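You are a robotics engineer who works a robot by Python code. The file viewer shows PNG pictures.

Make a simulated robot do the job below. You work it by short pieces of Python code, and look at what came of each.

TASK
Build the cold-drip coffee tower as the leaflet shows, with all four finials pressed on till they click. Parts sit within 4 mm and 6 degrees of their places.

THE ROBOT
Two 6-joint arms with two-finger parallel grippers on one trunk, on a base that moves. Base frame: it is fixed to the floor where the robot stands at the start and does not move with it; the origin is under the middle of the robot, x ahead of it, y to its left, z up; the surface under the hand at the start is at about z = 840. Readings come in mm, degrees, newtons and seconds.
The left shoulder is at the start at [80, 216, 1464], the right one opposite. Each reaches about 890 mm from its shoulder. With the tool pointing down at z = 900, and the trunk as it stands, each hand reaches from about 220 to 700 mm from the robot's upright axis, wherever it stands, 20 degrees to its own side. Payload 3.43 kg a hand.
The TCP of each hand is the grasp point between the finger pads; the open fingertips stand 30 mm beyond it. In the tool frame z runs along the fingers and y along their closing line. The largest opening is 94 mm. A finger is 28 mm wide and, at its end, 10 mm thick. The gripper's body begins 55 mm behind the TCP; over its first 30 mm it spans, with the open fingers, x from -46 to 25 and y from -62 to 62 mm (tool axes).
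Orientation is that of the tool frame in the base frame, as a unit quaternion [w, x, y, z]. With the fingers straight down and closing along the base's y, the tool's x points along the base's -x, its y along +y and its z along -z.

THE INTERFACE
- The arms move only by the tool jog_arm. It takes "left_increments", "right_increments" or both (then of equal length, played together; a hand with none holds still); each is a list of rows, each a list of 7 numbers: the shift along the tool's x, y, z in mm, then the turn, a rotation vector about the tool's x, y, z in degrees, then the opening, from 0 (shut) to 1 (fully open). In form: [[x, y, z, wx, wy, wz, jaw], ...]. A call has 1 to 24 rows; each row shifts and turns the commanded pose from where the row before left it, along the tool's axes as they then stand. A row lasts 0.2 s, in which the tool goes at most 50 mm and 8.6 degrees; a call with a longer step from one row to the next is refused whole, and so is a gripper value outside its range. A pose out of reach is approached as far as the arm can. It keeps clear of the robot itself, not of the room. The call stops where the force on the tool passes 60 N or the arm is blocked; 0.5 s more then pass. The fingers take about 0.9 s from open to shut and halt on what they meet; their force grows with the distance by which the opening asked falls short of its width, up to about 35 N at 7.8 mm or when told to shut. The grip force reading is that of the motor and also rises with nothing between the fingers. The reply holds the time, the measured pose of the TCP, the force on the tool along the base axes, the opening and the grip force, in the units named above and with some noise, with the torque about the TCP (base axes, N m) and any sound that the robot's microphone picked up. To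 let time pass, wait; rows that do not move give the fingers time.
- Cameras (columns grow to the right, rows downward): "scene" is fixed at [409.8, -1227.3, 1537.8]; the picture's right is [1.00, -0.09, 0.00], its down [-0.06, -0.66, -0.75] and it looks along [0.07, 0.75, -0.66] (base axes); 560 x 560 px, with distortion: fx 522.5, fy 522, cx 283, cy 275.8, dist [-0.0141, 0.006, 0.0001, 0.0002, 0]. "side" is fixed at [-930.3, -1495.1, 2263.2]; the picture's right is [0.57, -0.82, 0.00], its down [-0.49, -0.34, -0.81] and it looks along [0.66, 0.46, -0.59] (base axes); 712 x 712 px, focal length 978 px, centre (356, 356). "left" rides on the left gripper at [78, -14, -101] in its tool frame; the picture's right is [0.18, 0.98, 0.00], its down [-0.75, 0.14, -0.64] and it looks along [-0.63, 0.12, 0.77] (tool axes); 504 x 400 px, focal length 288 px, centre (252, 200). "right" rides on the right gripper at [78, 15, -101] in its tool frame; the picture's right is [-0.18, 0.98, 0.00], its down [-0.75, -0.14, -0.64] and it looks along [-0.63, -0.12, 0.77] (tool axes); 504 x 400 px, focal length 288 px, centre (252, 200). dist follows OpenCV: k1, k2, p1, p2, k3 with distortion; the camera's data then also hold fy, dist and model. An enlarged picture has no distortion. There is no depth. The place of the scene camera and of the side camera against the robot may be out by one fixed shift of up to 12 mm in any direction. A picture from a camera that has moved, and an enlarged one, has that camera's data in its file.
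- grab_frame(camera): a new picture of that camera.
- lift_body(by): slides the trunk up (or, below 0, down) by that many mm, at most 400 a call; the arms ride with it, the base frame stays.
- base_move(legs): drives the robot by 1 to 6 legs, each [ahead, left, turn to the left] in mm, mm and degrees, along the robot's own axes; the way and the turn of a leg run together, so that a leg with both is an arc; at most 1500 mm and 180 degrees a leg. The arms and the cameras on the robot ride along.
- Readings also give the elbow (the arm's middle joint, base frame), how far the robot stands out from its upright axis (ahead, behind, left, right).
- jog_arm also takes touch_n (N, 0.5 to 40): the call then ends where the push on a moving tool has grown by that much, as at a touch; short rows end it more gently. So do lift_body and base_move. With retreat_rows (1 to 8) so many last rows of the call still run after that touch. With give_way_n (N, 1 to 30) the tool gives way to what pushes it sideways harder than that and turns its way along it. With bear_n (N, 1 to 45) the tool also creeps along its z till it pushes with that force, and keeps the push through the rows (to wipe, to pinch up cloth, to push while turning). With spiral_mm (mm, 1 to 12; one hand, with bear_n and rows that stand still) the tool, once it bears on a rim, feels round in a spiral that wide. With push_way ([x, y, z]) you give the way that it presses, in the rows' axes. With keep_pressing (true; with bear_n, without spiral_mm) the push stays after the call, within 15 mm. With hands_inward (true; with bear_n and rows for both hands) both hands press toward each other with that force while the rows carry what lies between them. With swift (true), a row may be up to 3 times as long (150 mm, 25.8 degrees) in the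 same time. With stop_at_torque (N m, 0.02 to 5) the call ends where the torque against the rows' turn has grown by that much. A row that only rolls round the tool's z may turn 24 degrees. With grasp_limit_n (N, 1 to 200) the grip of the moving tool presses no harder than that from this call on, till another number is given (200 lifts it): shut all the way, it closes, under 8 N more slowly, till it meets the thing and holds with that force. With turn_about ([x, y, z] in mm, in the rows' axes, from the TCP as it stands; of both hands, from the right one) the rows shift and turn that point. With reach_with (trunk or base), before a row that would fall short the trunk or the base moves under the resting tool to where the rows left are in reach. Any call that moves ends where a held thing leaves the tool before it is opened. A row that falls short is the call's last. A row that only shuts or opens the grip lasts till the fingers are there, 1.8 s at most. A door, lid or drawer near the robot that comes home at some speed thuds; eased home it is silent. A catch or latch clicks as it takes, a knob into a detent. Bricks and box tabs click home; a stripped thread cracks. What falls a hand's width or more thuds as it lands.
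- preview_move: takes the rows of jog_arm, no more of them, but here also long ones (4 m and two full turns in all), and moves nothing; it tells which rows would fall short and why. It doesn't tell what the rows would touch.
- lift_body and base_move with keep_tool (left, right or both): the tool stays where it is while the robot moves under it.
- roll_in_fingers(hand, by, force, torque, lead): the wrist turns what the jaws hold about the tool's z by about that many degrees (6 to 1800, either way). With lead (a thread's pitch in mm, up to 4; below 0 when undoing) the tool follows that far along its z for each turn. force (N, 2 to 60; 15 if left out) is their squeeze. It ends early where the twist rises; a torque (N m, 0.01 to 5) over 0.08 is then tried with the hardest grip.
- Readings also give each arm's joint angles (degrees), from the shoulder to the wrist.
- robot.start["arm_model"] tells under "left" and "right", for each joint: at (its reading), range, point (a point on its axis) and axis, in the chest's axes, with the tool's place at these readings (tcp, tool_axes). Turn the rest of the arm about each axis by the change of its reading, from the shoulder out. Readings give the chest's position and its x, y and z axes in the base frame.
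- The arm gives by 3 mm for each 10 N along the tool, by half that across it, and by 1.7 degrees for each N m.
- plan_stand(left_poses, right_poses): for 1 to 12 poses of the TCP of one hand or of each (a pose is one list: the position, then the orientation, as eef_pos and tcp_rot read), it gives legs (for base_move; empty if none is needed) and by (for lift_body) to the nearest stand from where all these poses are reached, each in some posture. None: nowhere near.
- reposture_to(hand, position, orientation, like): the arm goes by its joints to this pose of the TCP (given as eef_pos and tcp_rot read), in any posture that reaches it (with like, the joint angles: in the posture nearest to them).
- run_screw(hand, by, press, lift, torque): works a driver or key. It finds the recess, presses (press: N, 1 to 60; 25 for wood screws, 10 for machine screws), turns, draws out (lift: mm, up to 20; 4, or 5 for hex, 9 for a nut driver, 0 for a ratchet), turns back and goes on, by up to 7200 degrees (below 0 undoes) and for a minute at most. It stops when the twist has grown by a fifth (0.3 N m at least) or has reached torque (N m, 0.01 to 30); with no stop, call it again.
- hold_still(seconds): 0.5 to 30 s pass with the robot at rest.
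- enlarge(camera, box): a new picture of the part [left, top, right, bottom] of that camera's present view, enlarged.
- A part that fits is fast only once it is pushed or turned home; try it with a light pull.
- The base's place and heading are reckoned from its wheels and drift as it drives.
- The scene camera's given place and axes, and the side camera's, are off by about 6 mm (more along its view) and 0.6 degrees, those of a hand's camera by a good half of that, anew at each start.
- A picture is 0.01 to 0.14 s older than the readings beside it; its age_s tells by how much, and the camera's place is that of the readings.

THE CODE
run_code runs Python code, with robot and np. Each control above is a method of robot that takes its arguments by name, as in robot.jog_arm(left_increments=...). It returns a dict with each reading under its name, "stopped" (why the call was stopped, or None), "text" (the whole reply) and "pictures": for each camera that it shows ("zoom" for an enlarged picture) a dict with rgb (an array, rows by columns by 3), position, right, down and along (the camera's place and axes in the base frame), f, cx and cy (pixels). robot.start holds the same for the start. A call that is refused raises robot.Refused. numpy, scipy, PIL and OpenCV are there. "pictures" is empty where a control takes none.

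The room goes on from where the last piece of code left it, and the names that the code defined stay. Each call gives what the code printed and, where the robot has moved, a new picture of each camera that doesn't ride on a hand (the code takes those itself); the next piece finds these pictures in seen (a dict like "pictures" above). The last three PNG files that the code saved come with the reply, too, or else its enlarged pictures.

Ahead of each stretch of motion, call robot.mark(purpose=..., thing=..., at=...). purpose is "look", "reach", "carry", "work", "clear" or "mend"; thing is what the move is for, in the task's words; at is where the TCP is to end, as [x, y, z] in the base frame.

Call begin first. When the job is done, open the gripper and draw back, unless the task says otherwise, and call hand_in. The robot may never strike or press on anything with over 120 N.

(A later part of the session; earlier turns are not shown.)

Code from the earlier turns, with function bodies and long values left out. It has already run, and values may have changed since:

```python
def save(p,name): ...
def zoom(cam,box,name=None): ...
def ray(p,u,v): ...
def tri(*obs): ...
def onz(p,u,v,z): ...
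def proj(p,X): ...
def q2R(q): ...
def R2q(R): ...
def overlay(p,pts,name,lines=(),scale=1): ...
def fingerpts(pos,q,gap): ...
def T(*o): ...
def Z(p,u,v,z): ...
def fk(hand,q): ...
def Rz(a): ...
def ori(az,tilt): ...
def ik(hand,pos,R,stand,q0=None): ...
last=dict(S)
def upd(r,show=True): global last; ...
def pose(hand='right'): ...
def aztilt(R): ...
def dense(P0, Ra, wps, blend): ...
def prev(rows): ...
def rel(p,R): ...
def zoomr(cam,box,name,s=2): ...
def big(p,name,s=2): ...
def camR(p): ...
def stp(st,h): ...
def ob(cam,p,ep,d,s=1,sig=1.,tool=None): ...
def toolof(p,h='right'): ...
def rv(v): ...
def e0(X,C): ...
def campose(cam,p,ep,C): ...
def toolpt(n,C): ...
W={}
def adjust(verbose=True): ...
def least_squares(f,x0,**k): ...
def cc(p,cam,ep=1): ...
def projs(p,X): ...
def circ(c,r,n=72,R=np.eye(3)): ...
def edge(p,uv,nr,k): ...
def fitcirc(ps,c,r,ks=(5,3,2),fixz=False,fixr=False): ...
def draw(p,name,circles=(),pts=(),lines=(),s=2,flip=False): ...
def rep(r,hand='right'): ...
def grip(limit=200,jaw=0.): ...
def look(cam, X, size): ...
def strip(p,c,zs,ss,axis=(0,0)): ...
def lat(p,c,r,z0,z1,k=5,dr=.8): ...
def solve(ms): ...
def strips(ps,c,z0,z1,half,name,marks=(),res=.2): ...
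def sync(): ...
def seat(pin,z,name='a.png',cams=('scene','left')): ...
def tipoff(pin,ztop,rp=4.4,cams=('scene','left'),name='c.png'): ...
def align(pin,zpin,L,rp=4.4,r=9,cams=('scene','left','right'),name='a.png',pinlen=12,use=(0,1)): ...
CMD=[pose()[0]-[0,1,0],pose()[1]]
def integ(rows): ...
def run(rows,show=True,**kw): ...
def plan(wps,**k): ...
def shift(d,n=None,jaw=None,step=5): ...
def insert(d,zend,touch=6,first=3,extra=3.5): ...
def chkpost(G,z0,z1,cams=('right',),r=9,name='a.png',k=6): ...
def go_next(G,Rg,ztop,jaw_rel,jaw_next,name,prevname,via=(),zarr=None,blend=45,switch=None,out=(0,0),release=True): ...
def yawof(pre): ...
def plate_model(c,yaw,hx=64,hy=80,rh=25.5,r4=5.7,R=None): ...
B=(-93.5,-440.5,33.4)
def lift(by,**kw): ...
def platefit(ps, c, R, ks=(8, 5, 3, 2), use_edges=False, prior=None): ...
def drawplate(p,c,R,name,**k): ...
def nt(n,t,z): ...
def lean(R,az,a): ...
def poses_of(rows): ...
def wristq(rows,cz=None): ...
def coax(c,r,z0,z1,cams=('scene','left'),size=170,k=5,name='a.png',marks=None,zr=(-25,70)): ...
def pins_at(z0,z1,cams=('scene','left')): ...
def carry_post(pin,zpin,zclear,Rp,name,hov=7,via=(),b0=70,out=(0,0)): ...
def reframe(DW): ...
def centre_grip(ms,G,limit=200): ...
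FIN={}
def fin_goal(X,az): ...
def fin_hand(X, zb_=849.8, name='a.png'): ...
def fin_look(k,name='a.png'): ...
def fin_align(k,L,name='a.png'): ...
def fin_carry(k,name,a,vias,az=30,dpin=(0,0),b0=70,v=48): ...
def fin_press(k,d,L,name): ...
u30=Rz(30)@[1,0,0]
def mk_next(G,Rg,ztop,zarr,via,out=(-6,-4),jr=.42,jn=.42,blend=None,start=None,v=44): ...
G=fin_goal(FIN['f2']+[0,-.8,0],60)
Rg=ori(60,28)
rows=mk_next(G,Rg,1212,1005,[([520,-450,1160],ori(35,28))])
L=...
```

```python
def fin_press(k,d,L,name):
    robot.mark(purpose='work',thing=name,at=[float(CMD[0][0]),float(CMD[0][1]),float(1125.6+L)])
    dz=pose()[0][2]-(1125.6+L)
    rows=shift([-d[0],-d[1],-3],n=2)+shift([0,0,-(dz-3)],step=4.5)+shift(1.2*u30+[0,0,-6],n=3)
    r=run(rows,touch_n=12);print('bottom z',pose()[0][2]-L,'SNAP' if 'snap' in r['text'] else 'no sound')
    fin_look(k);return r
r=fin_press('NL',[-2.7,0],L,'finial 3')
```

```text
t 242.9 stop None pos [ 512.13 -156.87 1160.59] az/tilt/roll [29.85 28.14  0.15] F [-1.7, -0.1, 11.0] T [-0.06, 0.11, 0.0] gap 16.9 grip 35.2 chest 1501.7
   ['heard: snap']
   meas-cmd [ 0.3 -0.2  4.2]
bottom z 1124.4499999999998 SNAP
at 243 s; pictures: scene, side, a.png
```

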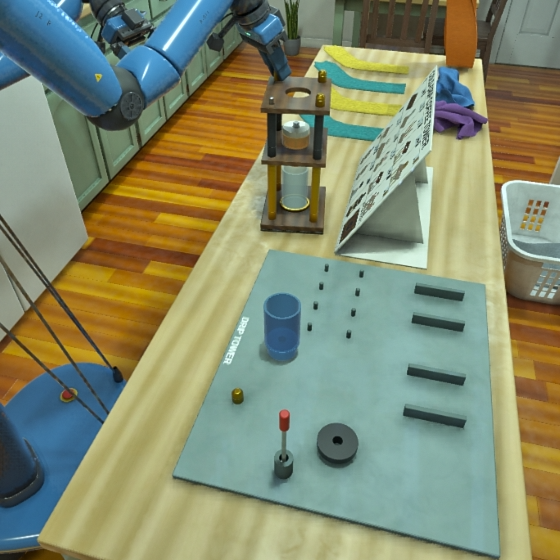

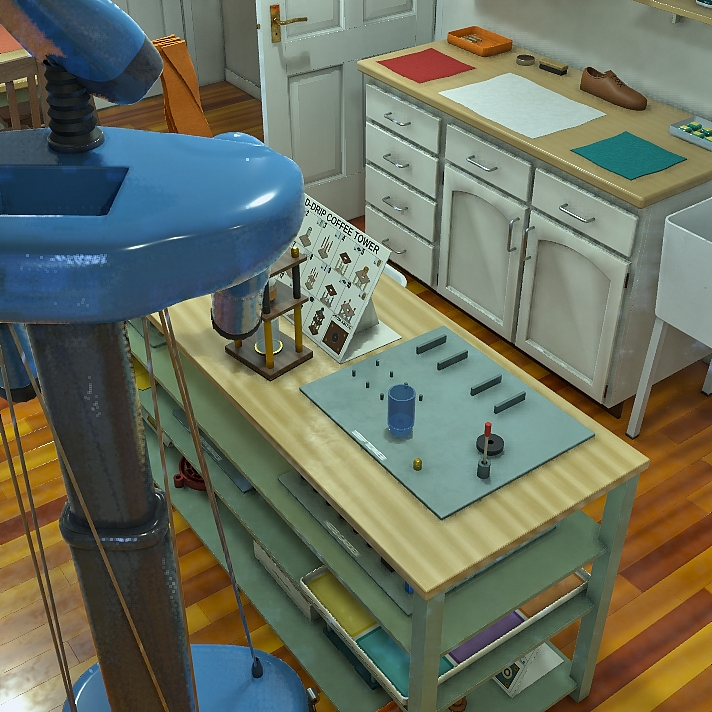

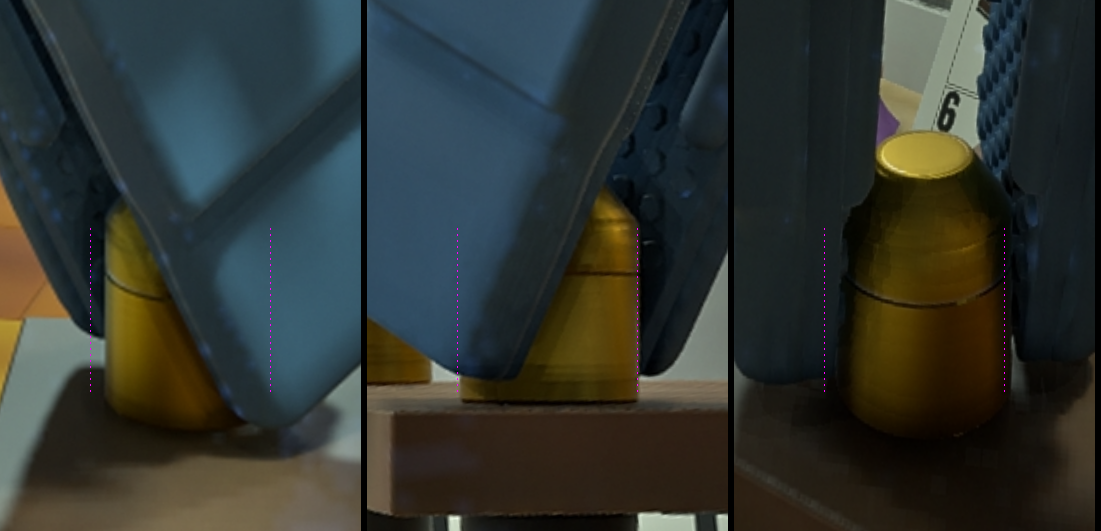

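```python
r=run(shift(-1.8*u30+[0,0,6.0],n=2)+[[0,0,0,0,0,0,0]]*3)
fin_look('NL')
```

```text
t 244.0 stop None pos [ 510.23 -157.91 1160.95] az/tilt/roll [29.86 27.93  0.19] F [0.3, -0.2, -1.6] T [0.15, -0.02, -0.03] gap 16.9 grip 34.9 chest 1501.9
   meas-cmd [-0.1 -0.3 -2.5]
at 244 s; pictures: scene, side, a.png
```

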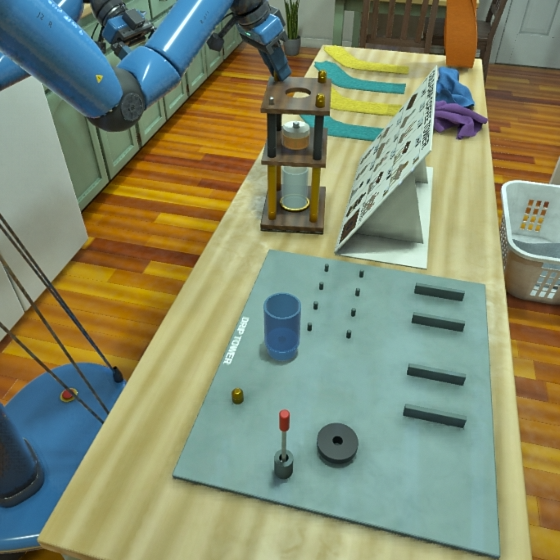

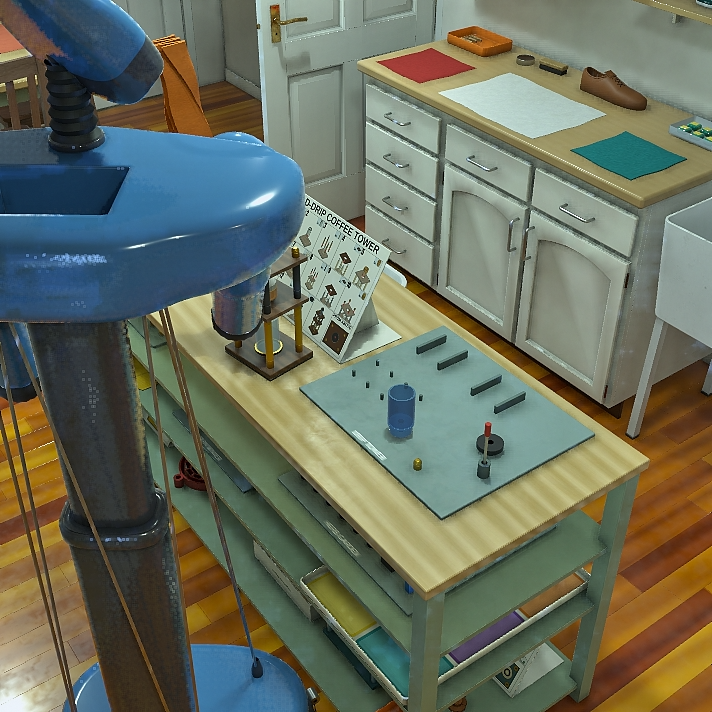

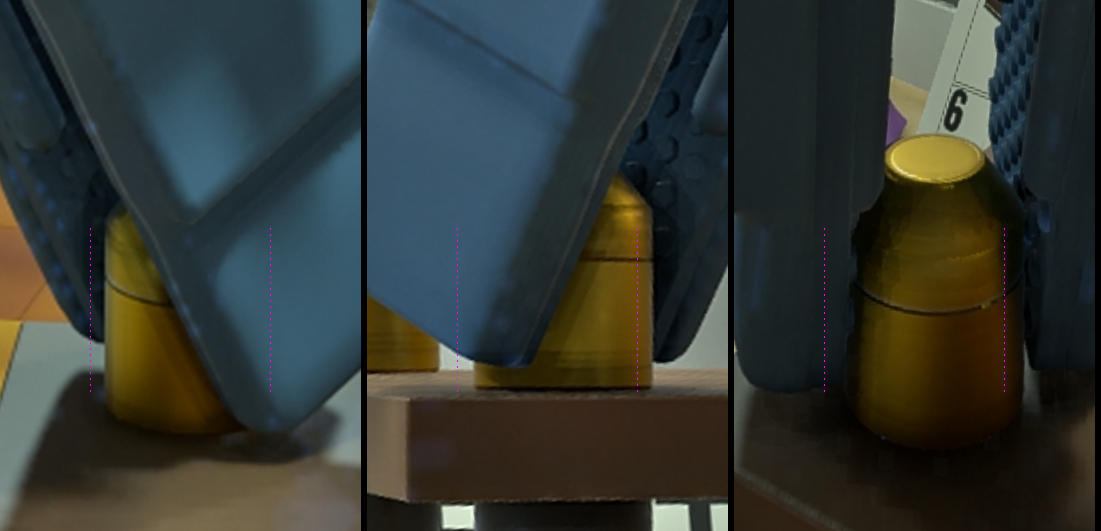

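```python
G=fin_goal(FIN['f3'],42);Rg=ori(42,28)
robot.mark(purpose='clear',thing='finial 3',at=[505,-160,1210])
run([[0,0,0,0,0,0,.42]]);CMD[0][2]=pose()[0][2]
rows=mk_next(G,Rg,1214,1010,[([520,-420,1190],ori(33,29))],v=46)
print(np.array([p for p,_ in poses_of(rows)]).round())
if 'every row' in prev(rows):
    robot.mark(purpose='reach',thing='finial 4',at=[float(x) for x in G])
    run(rows);c,loc=fin_hand(FIN['f3'],849.2)
    ps=[look(c_,[*W['NL'][:2],1135],90) for c_ in('scene','left')];strips(ps,W['NL'],1105,1160,18,'b.png',[(9,1125.6,1142.6)],res=.12)
    ps=[look(c_,[*W['NR'][:2],1135],90) for c_ in('scene','left')];pNR=solve([lat(p,W['NR'],4.45,1127.5,1134,k=4,dr=.2) for p in ps])[0];print(pNR)
```

```text
t 244.8 stop None pos [ 510.85 -159.08 1161.27] az/tilt/roll [29.87 27.91  0.22] F [0.2, 0.1, 0.1] T [0.01, -0.01, 0.0] gap 39.9 grip 0.1 chest 1502.0
   meas-cmd [ 0.5 -1.4 -1.5]
[[ 510. -159. 1169.]
 [ 507. -160. 1190.]
 [ 506. -181. 1212.]
 [ 508. -224. 1208.]
 [ 511. -268. 1204.]
 [ 513. -312. 1200.]
 [ 516. -355. 1196.]
 [ 515. -399. 1188.]
 [ 508. -440. 1175.]
 [ 497. -479. 1157.]
 [ 484. -515. 1137.]
 [ 470. -552. 1117.]
 [ 456. -588. 1096.]
 [ 442. -625. 1076.]
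 [ 428. -661. 1056.]
 [ 414. -697. 1035.]
 [ 403. -726. 1004.]
 [ 397. -741.  966.]
 [ 396. -743.  932.]
 [ 396. -743.  908.]
 [ 396. -743.  893.]
 [ 396. -743.  887.]]
22 rows: every row is in reach
t 249.5 stop None pos [ 395.83 -744.21  886.54] az/tilt/roll [42.11 28.04  0.29] F [-0.5, -0.8, -0.3] T [0.03, -0.03, -0.01] gap 39.9 grip 0.1 chest 1502.0
   meas-cmd [-0.6 -0.9 -0.3]
finial [ 398.04 -741.93  873.4 ] res 0.2 silhouette [ 399.61 -740.99] 8.9 in hand: ahead, left, up [  3.17   0.21 -13.14]
[-0.31 -0.07]
at 250 s; pictures: scene, side, a.png, b.png
```

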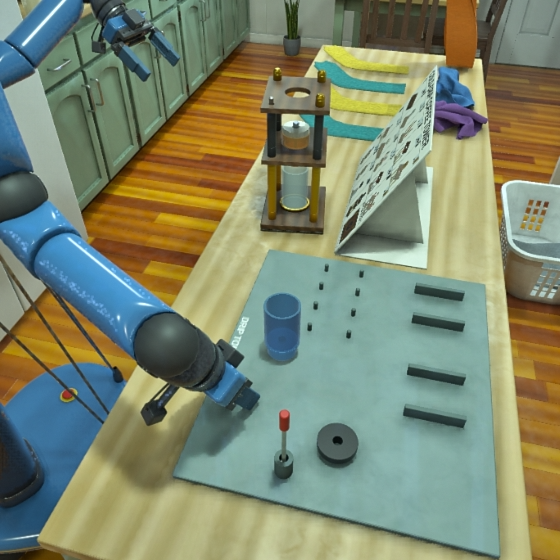

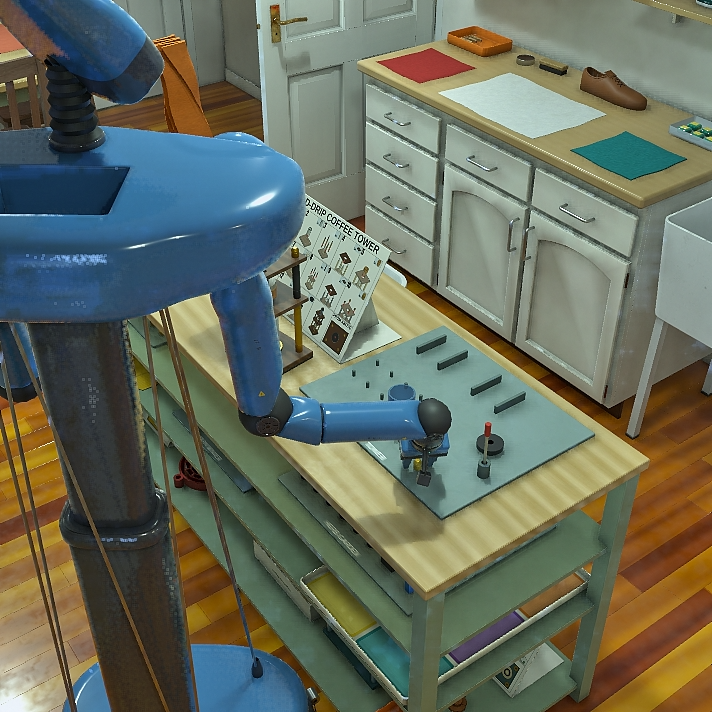

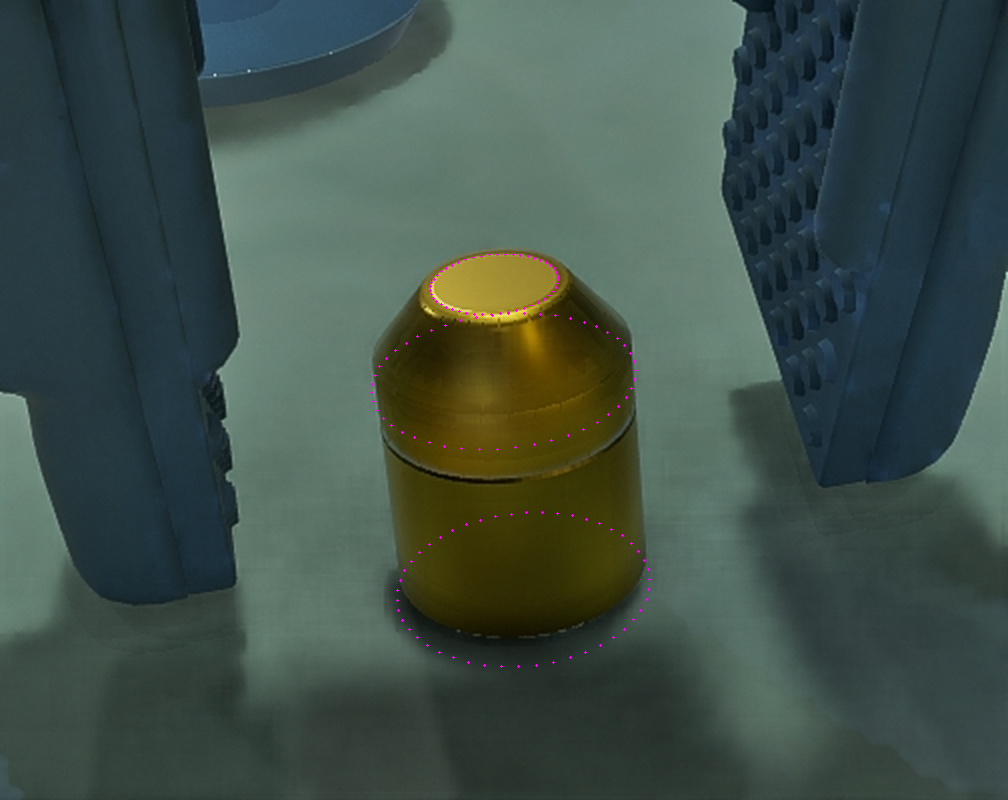

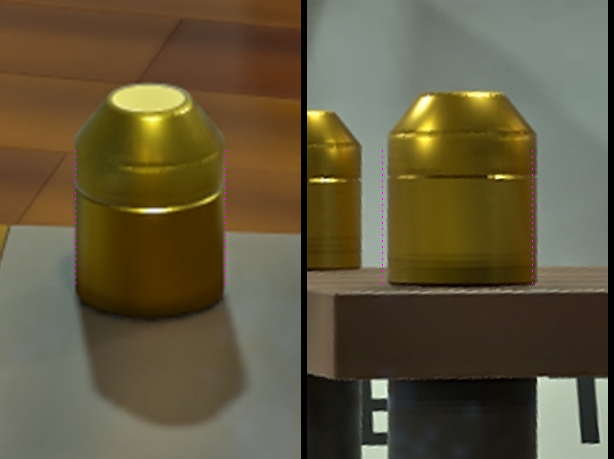

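```python
print(pose(), CMD, G)
```

```text
(array([ 395.83, -744.21,  886.54]), array([[-0.65641047, -0.67053181,  0.34570562],
       [-0.59007385,  0.74186335,  0.3185147 ],
       [-0.47004057,  0.00508454, -0.88263017]])) [array([ 396.25396146, -743.54979896,  886.73093415]), array([[-0.65623468, -0.66946053,  0.34810722],
       [-0.590598  ,  0.74284653,  0.31523489],
       [-0.46962756,  0.00127664, -0.88286371]])] [ 396.4074207  -743.33652243  886.8       ]
at 250 s; pictures: none, as the robot has not moved
```

```python
robot.mark(purpose='reach',thing='finial 4',at=[float(x) for x in G])
r=grip(200)
print(last['right_gripper_width'] if 'right_gripper_width' in last else [k for k in last.keys()])
c,loc=fin_hand(np.array([399.4,-741.]))
```

```text
t 250.5 stop None pos [ 395.44 -743.95  886.61] az/tilt/roll [42.08 28.    0.22] F [-0.8, -0.3, -0.3] T [0.02, 0.01, -0.01] gap 16.9 grip 34.9 chest 1502.0
   meas-cmd [-0.8 -0.4 -0.1]
['stopped', 'text', 'time', 'left_eef_pos', 'left_tcp_rot', 'left_contact_force', 'left_torque', 'left_finger_gap', 'left_finger_force', 'left_joint angles', 'left_elbow', 'right_eef_pos', 'right_tcp_rot', 'right_contact_force', 'right_torque', 'right_finger_gap', 'right_finger_force', 'right_joint angles', 'right_elbow', 'trunk travel left (down, up)', 'robot x, y, heading', 'stands out', 'chest position', 'chest axes', 'pictures', 'arm_model', "left joints allow a turn about the tool's z of", "right joints allow a turn about the tool's z of", 'left_mean force', 'right_mean force', 'stopped in row 5 (right hand)', 'synced', 'stopped in row 6 (right hand)', 'stopped in row 10 (right hand)', 'stopped in row 15 (right hand)', 'stopped in row 19 (right hand)', 'stopped in row 11 (right hand)', 'stopped in row 8 (right hand)', 'heard',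 'stopped in row 7 (right hand)']
finial [ 400.3  -742.29  874.  ] res 0.73 silhouette [ 400.4  -742.44] 9.2 in hand: ahead, left, up [  4.72  -2.02 -12.61]
at 251 s; pictures: scene, side, a.png
```

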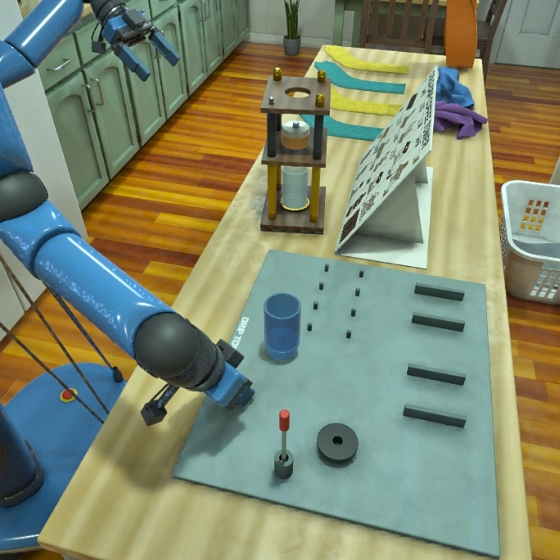

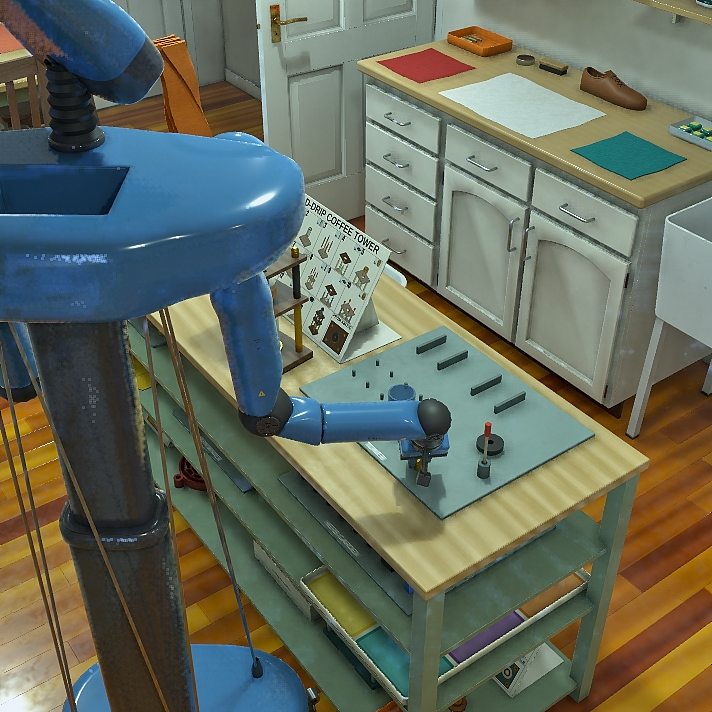

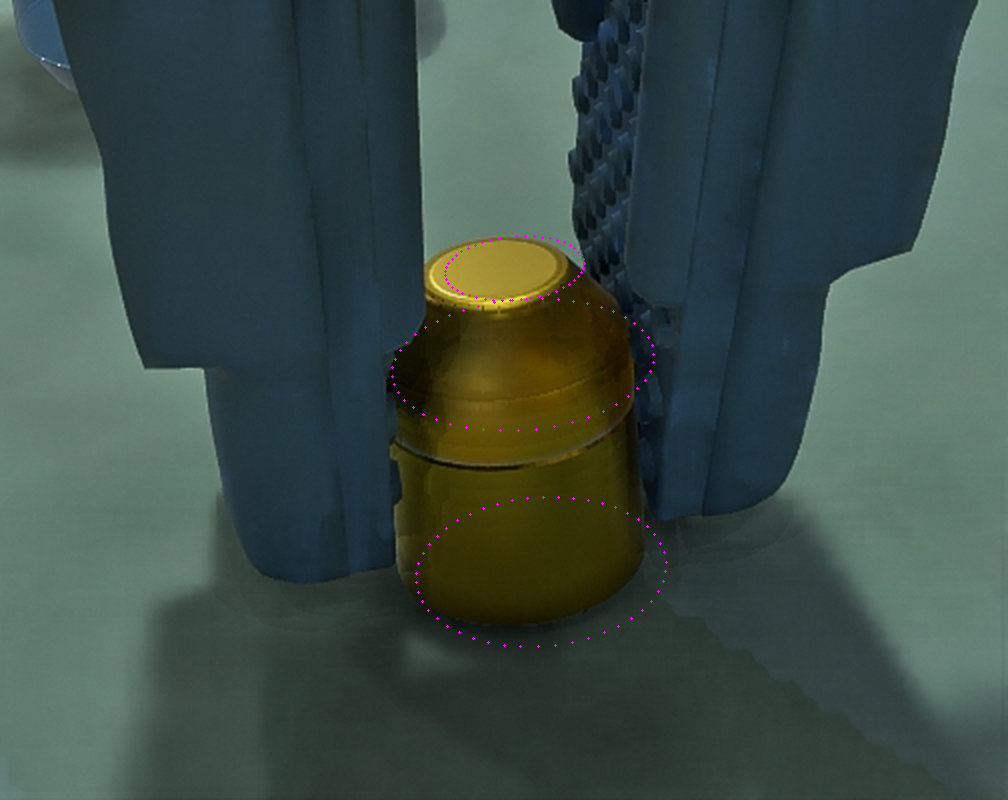

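```python
P0=CMD[0].copy();Lx=pose()[0][2]-850.3;Rp=ori(30,28);pin=W['NR']+[-.3,0,0]
tgt=np.array([pin[0],pin[1],1138.5+7+Lx])-4*(Rz(30)@[1,0,0])
rows=plan([(P0+[0,0,130],None),([480,-450,1192],ori(35,28)),(tgt+[0,0,20],Rp),(tgt,Rp)],jaw=0,blend=[75,80,18],v=46)
ps_=poses_of(rows)
for p_ in ps_: 
    q=np.array(p_[0]);print(q.round(0),round(np.hypot(q[0]-477,q[1]+647)))
prev(rows)
```

```text
[ 396. -744.  895.] 126
[ 396. -744.  918.] 126
[ 396. -743.  954.] 126
[ 399. -733.  998.] 116
[ 407. -707. 1035.] 92
[ 417. -670. 1060.] 64
[ 428. -632. 1083.] 51
[ 439. -594. 1106.] 65
[ 450. -556. 1129.] 95
[ 461. -518. 1152.] 130
[ 471. -478. 1172.] 169
[ 478. -435. 1186.] 212
[ 482. -390. 1195.] 257
[ 484. -346. 1198.] 301
[ 486. -310. 1200.] 337
[ 487. -284. 1200.] 364
[ 487. -274. 1188.] 373
[ 488. -274. 1182.] 374
18 rows: every row is in reach
at 251 s; pictures: scene, side
```

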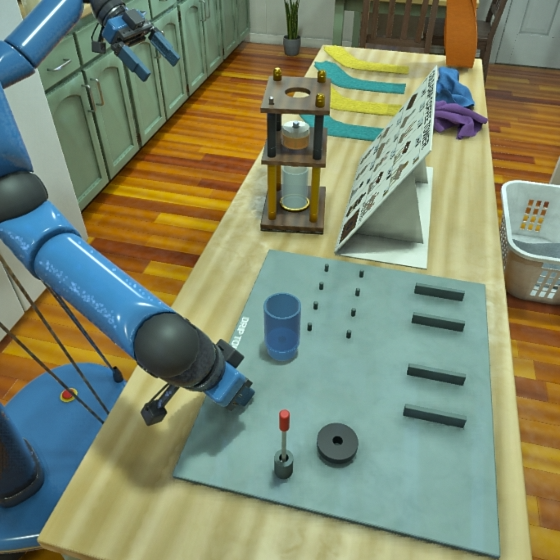

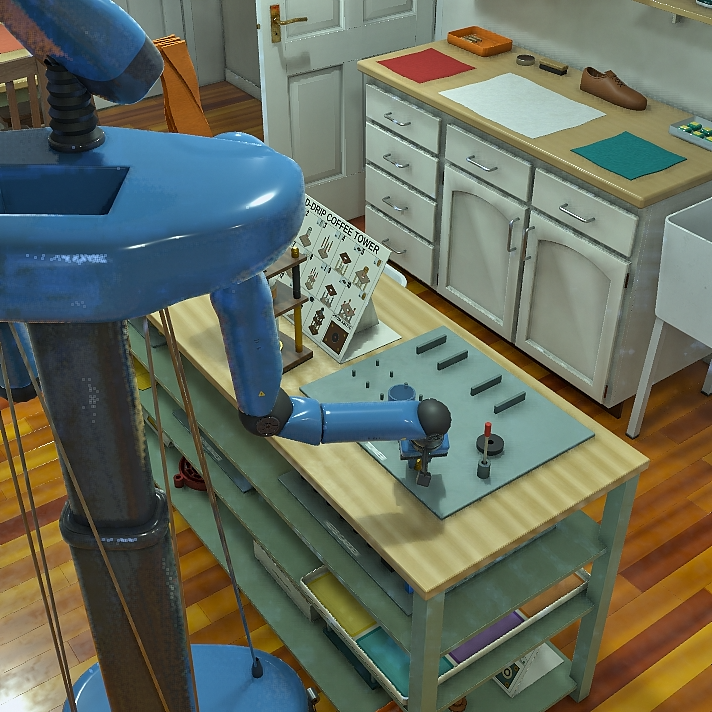

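```python
L=fin_carry('NR','finial 4',4,[([480,-450,1192],ori(35,28))],dpin=(-.3,0),b0=75,v=46)
d=fin_align('NR',L)
```

```text
18 rows: every row is in reach
t 254.4 stop None pos [ 488.17 -271.18 1179.93] az/tilt/roll [30.08 27.94 -0.28] F [0.0, 0.9, 0.2] T [0.01, 0.01, -0.02] gap 16.9 grip 34.9 chest 1502.0
   meas-cmd [ 0.7  2.4 -1.9]
pin [-0.3, 0.4, -0.35] finial [-4.25, 0.4, -2.05] dirs [array([ 1.  , -0.08]), array([-0.64, -0.77]), array([ 0.37, -0.93])]
finial minus pin [-3.03  1.45] resid [ 0.82  0.84 -0.76]
at 254 s; pictures: scene, side, a.png
```

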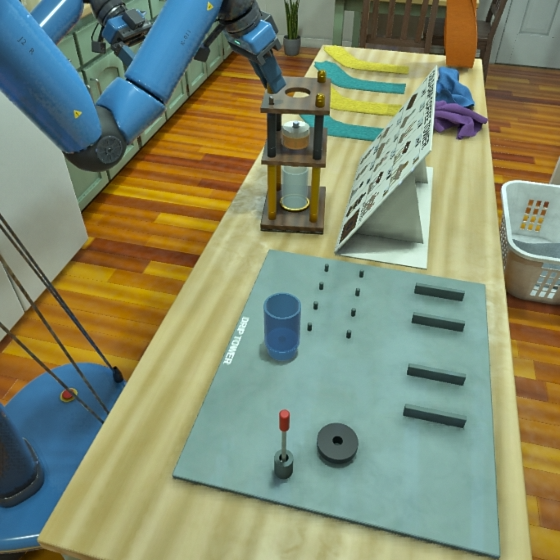

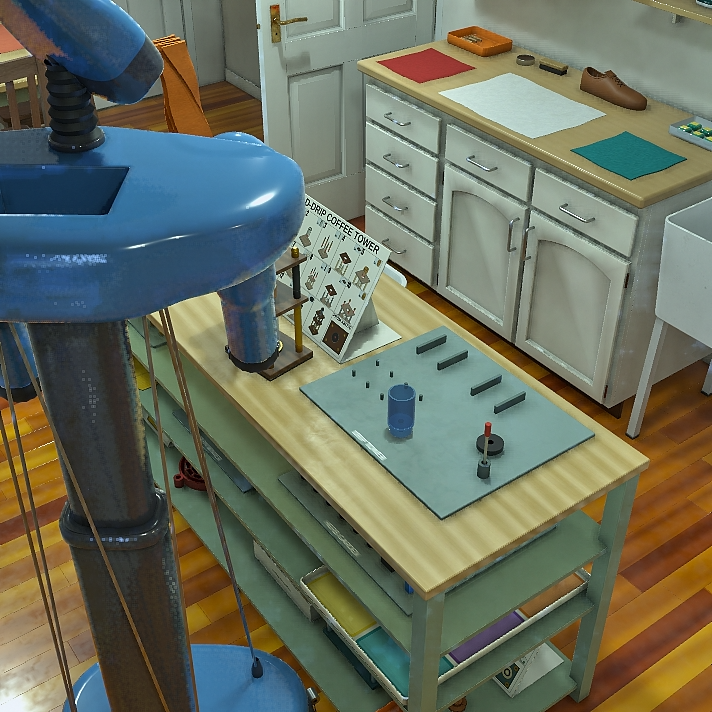

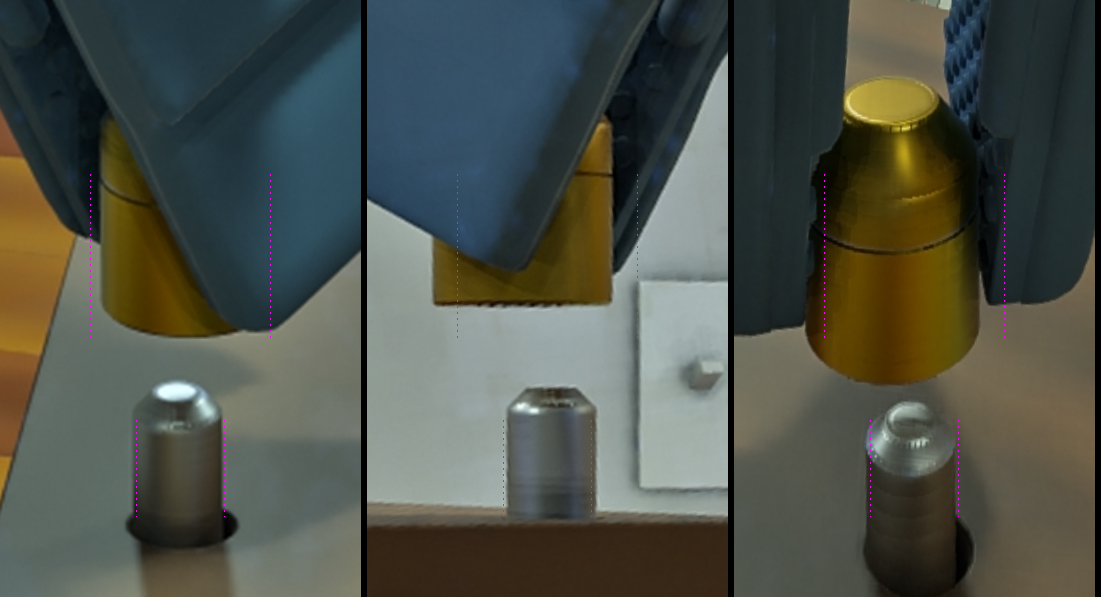

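```python
d,e=solve([(1.2,np.array([1,-.08])),(-2.9,np.array([-.64,-.77])),(-1.75,np.array([.37,-.93]))]);print(d,e)
r=fin_press('NR',d,L,'finial 4')
```

```text
[1.45 2.5 ] [ 0.05  0.05 -0.04]
t 256.5 stop None pos [ 486.46 -273.73 1161.36] az/tilt/roll [30.05 28.21 -0.08] F [-1.0, -1.2, 8.0] T [0.03, 0.07, 0.05] gap 16.9 grip 34.9 chest 1502.1
   ['heard: snap']
   meas-cmd [-0.8  1.1  4. ]
bottom z 1125.0499999999997 SNAP
at 257 s; pictures: scene, side, a.png
```

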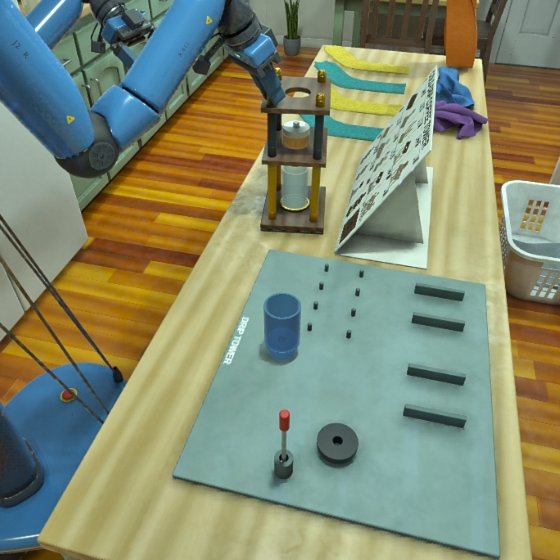

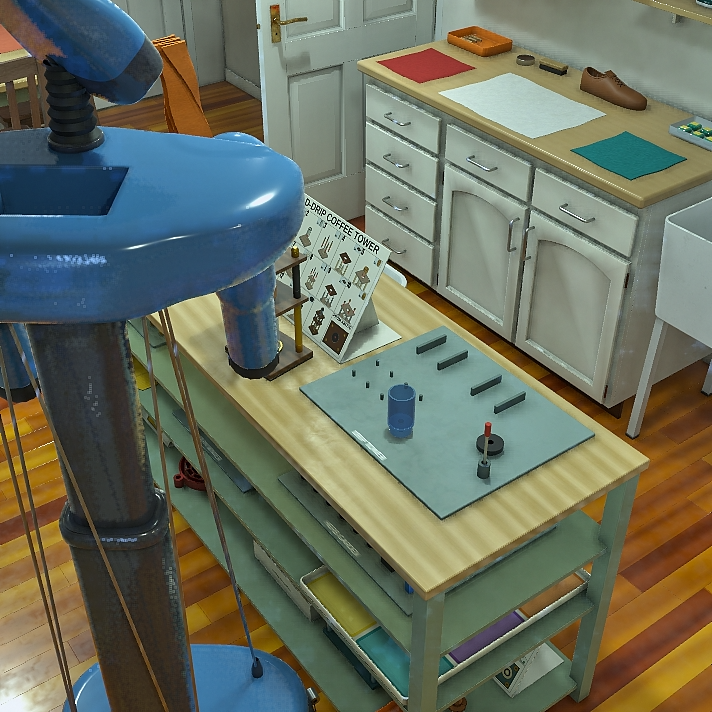

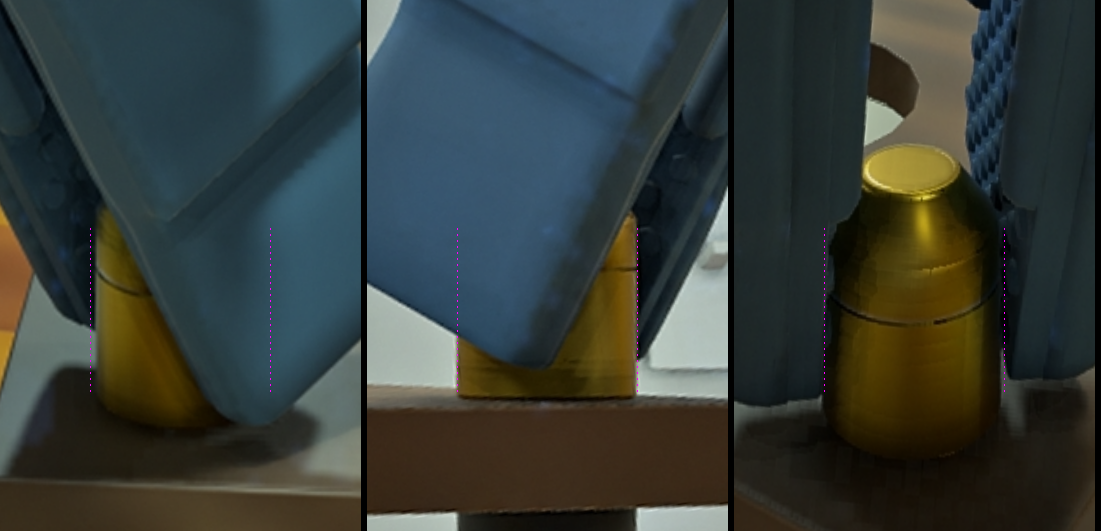

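```python
robot.mark(purpose='work',thing='finial 4',at=[float(CMD[0][0]),float(CMD[0][1]),float(pose()[0][2]+1)])
r=run(shift(-1.5*u30+[0,0,6],n=2)+[[0,0,0,0,0,0,0]]*3);print(r.get('right_mean force'))
fin_look('NR')
```

```text
t 257.9 stop None pos [ 486.97 -274.58 1161.54] az/tilt/roll [30.14 27.93 -0.12] F [-0.2, 0.6, -0.2] T [0.06, 0.02, 0.01] gap 16.9 grip 34.9 chest 1502.1
   meas-cmd [ 1.2  0.8 -2.8]
[-0.28, 0.34, -2.01]
at 258 s; pictures: scene, side, a.png
```

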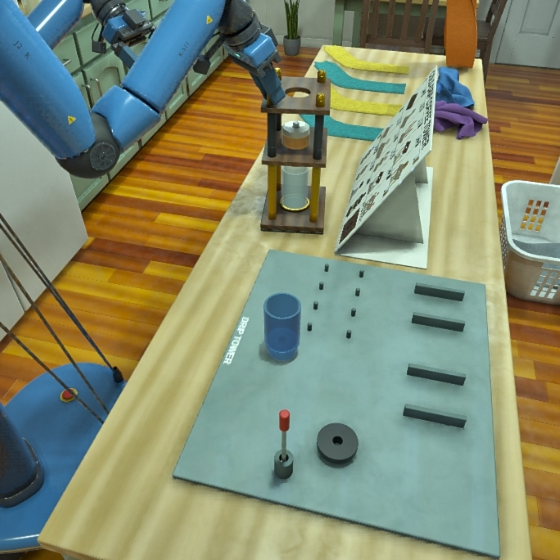

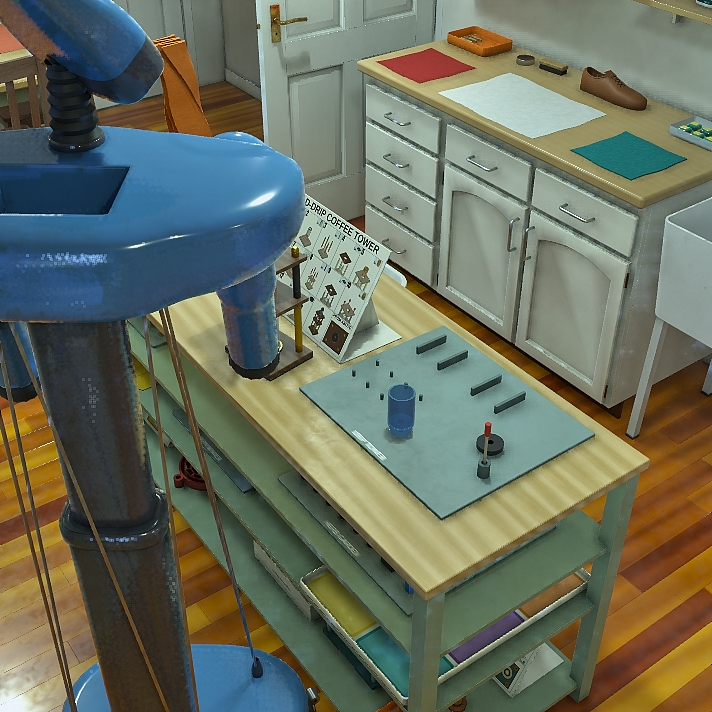

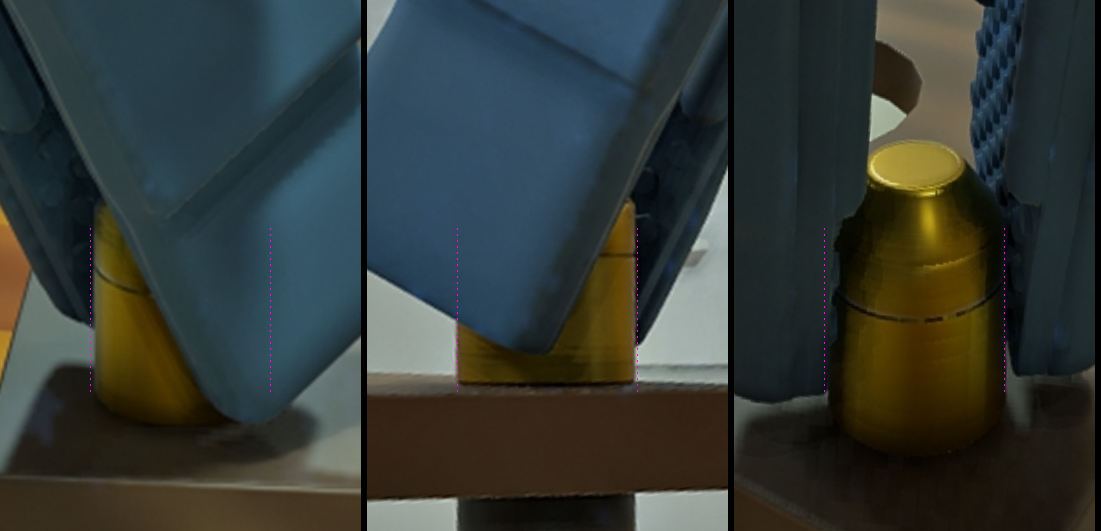

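```python
X=np.array([477,-647,905.]);ps=[look(c_,X,200) for c_ in('scene','side')]
f=fitcirc(ps,[477,-647,959],30,ks=(8,4,2));print(f)
RES=f[0]
strips(ps,RES[:3],820,1000,45,'a.png',[(30,880,959),(25,850,872)],res=.2)
draw(ps[0],'b.png',[RES,[*RES[:2],850,25],[*RES[:2],872,30]]);draw(ps[1],'c.png',[RES,[*RES[:2],850,25],[*RES[:2],872,30]])
for p in ps: print(lat(p,RES[:3],30,890,935,k=5,dr=3), lat(p,RES[:3],25,853,862,k=5,dr=3))
```

```text
(array([ 477.58, -648.08,  959.85,   29.51]), 0.28)
(np.float64(0.04999999999998206), array([ 0.99461292, -0.10365875]), np.float64(29.600000000000037)) (np.float64(1.1499999999999782), array([ 0.99461292, -0.10365875]), np.float64(25.700000000000053))
(np.float64(0.24999999999998135), array([ 0.51660224, -0.85622551]), np.float64(29.600000000000037)) (np.float64(1.749999999999976), array([ 0.51660224, -0.85622551]), np.float64(26.000000000000057))
at 258 s; pictures: a.png, b.png, c.png
```

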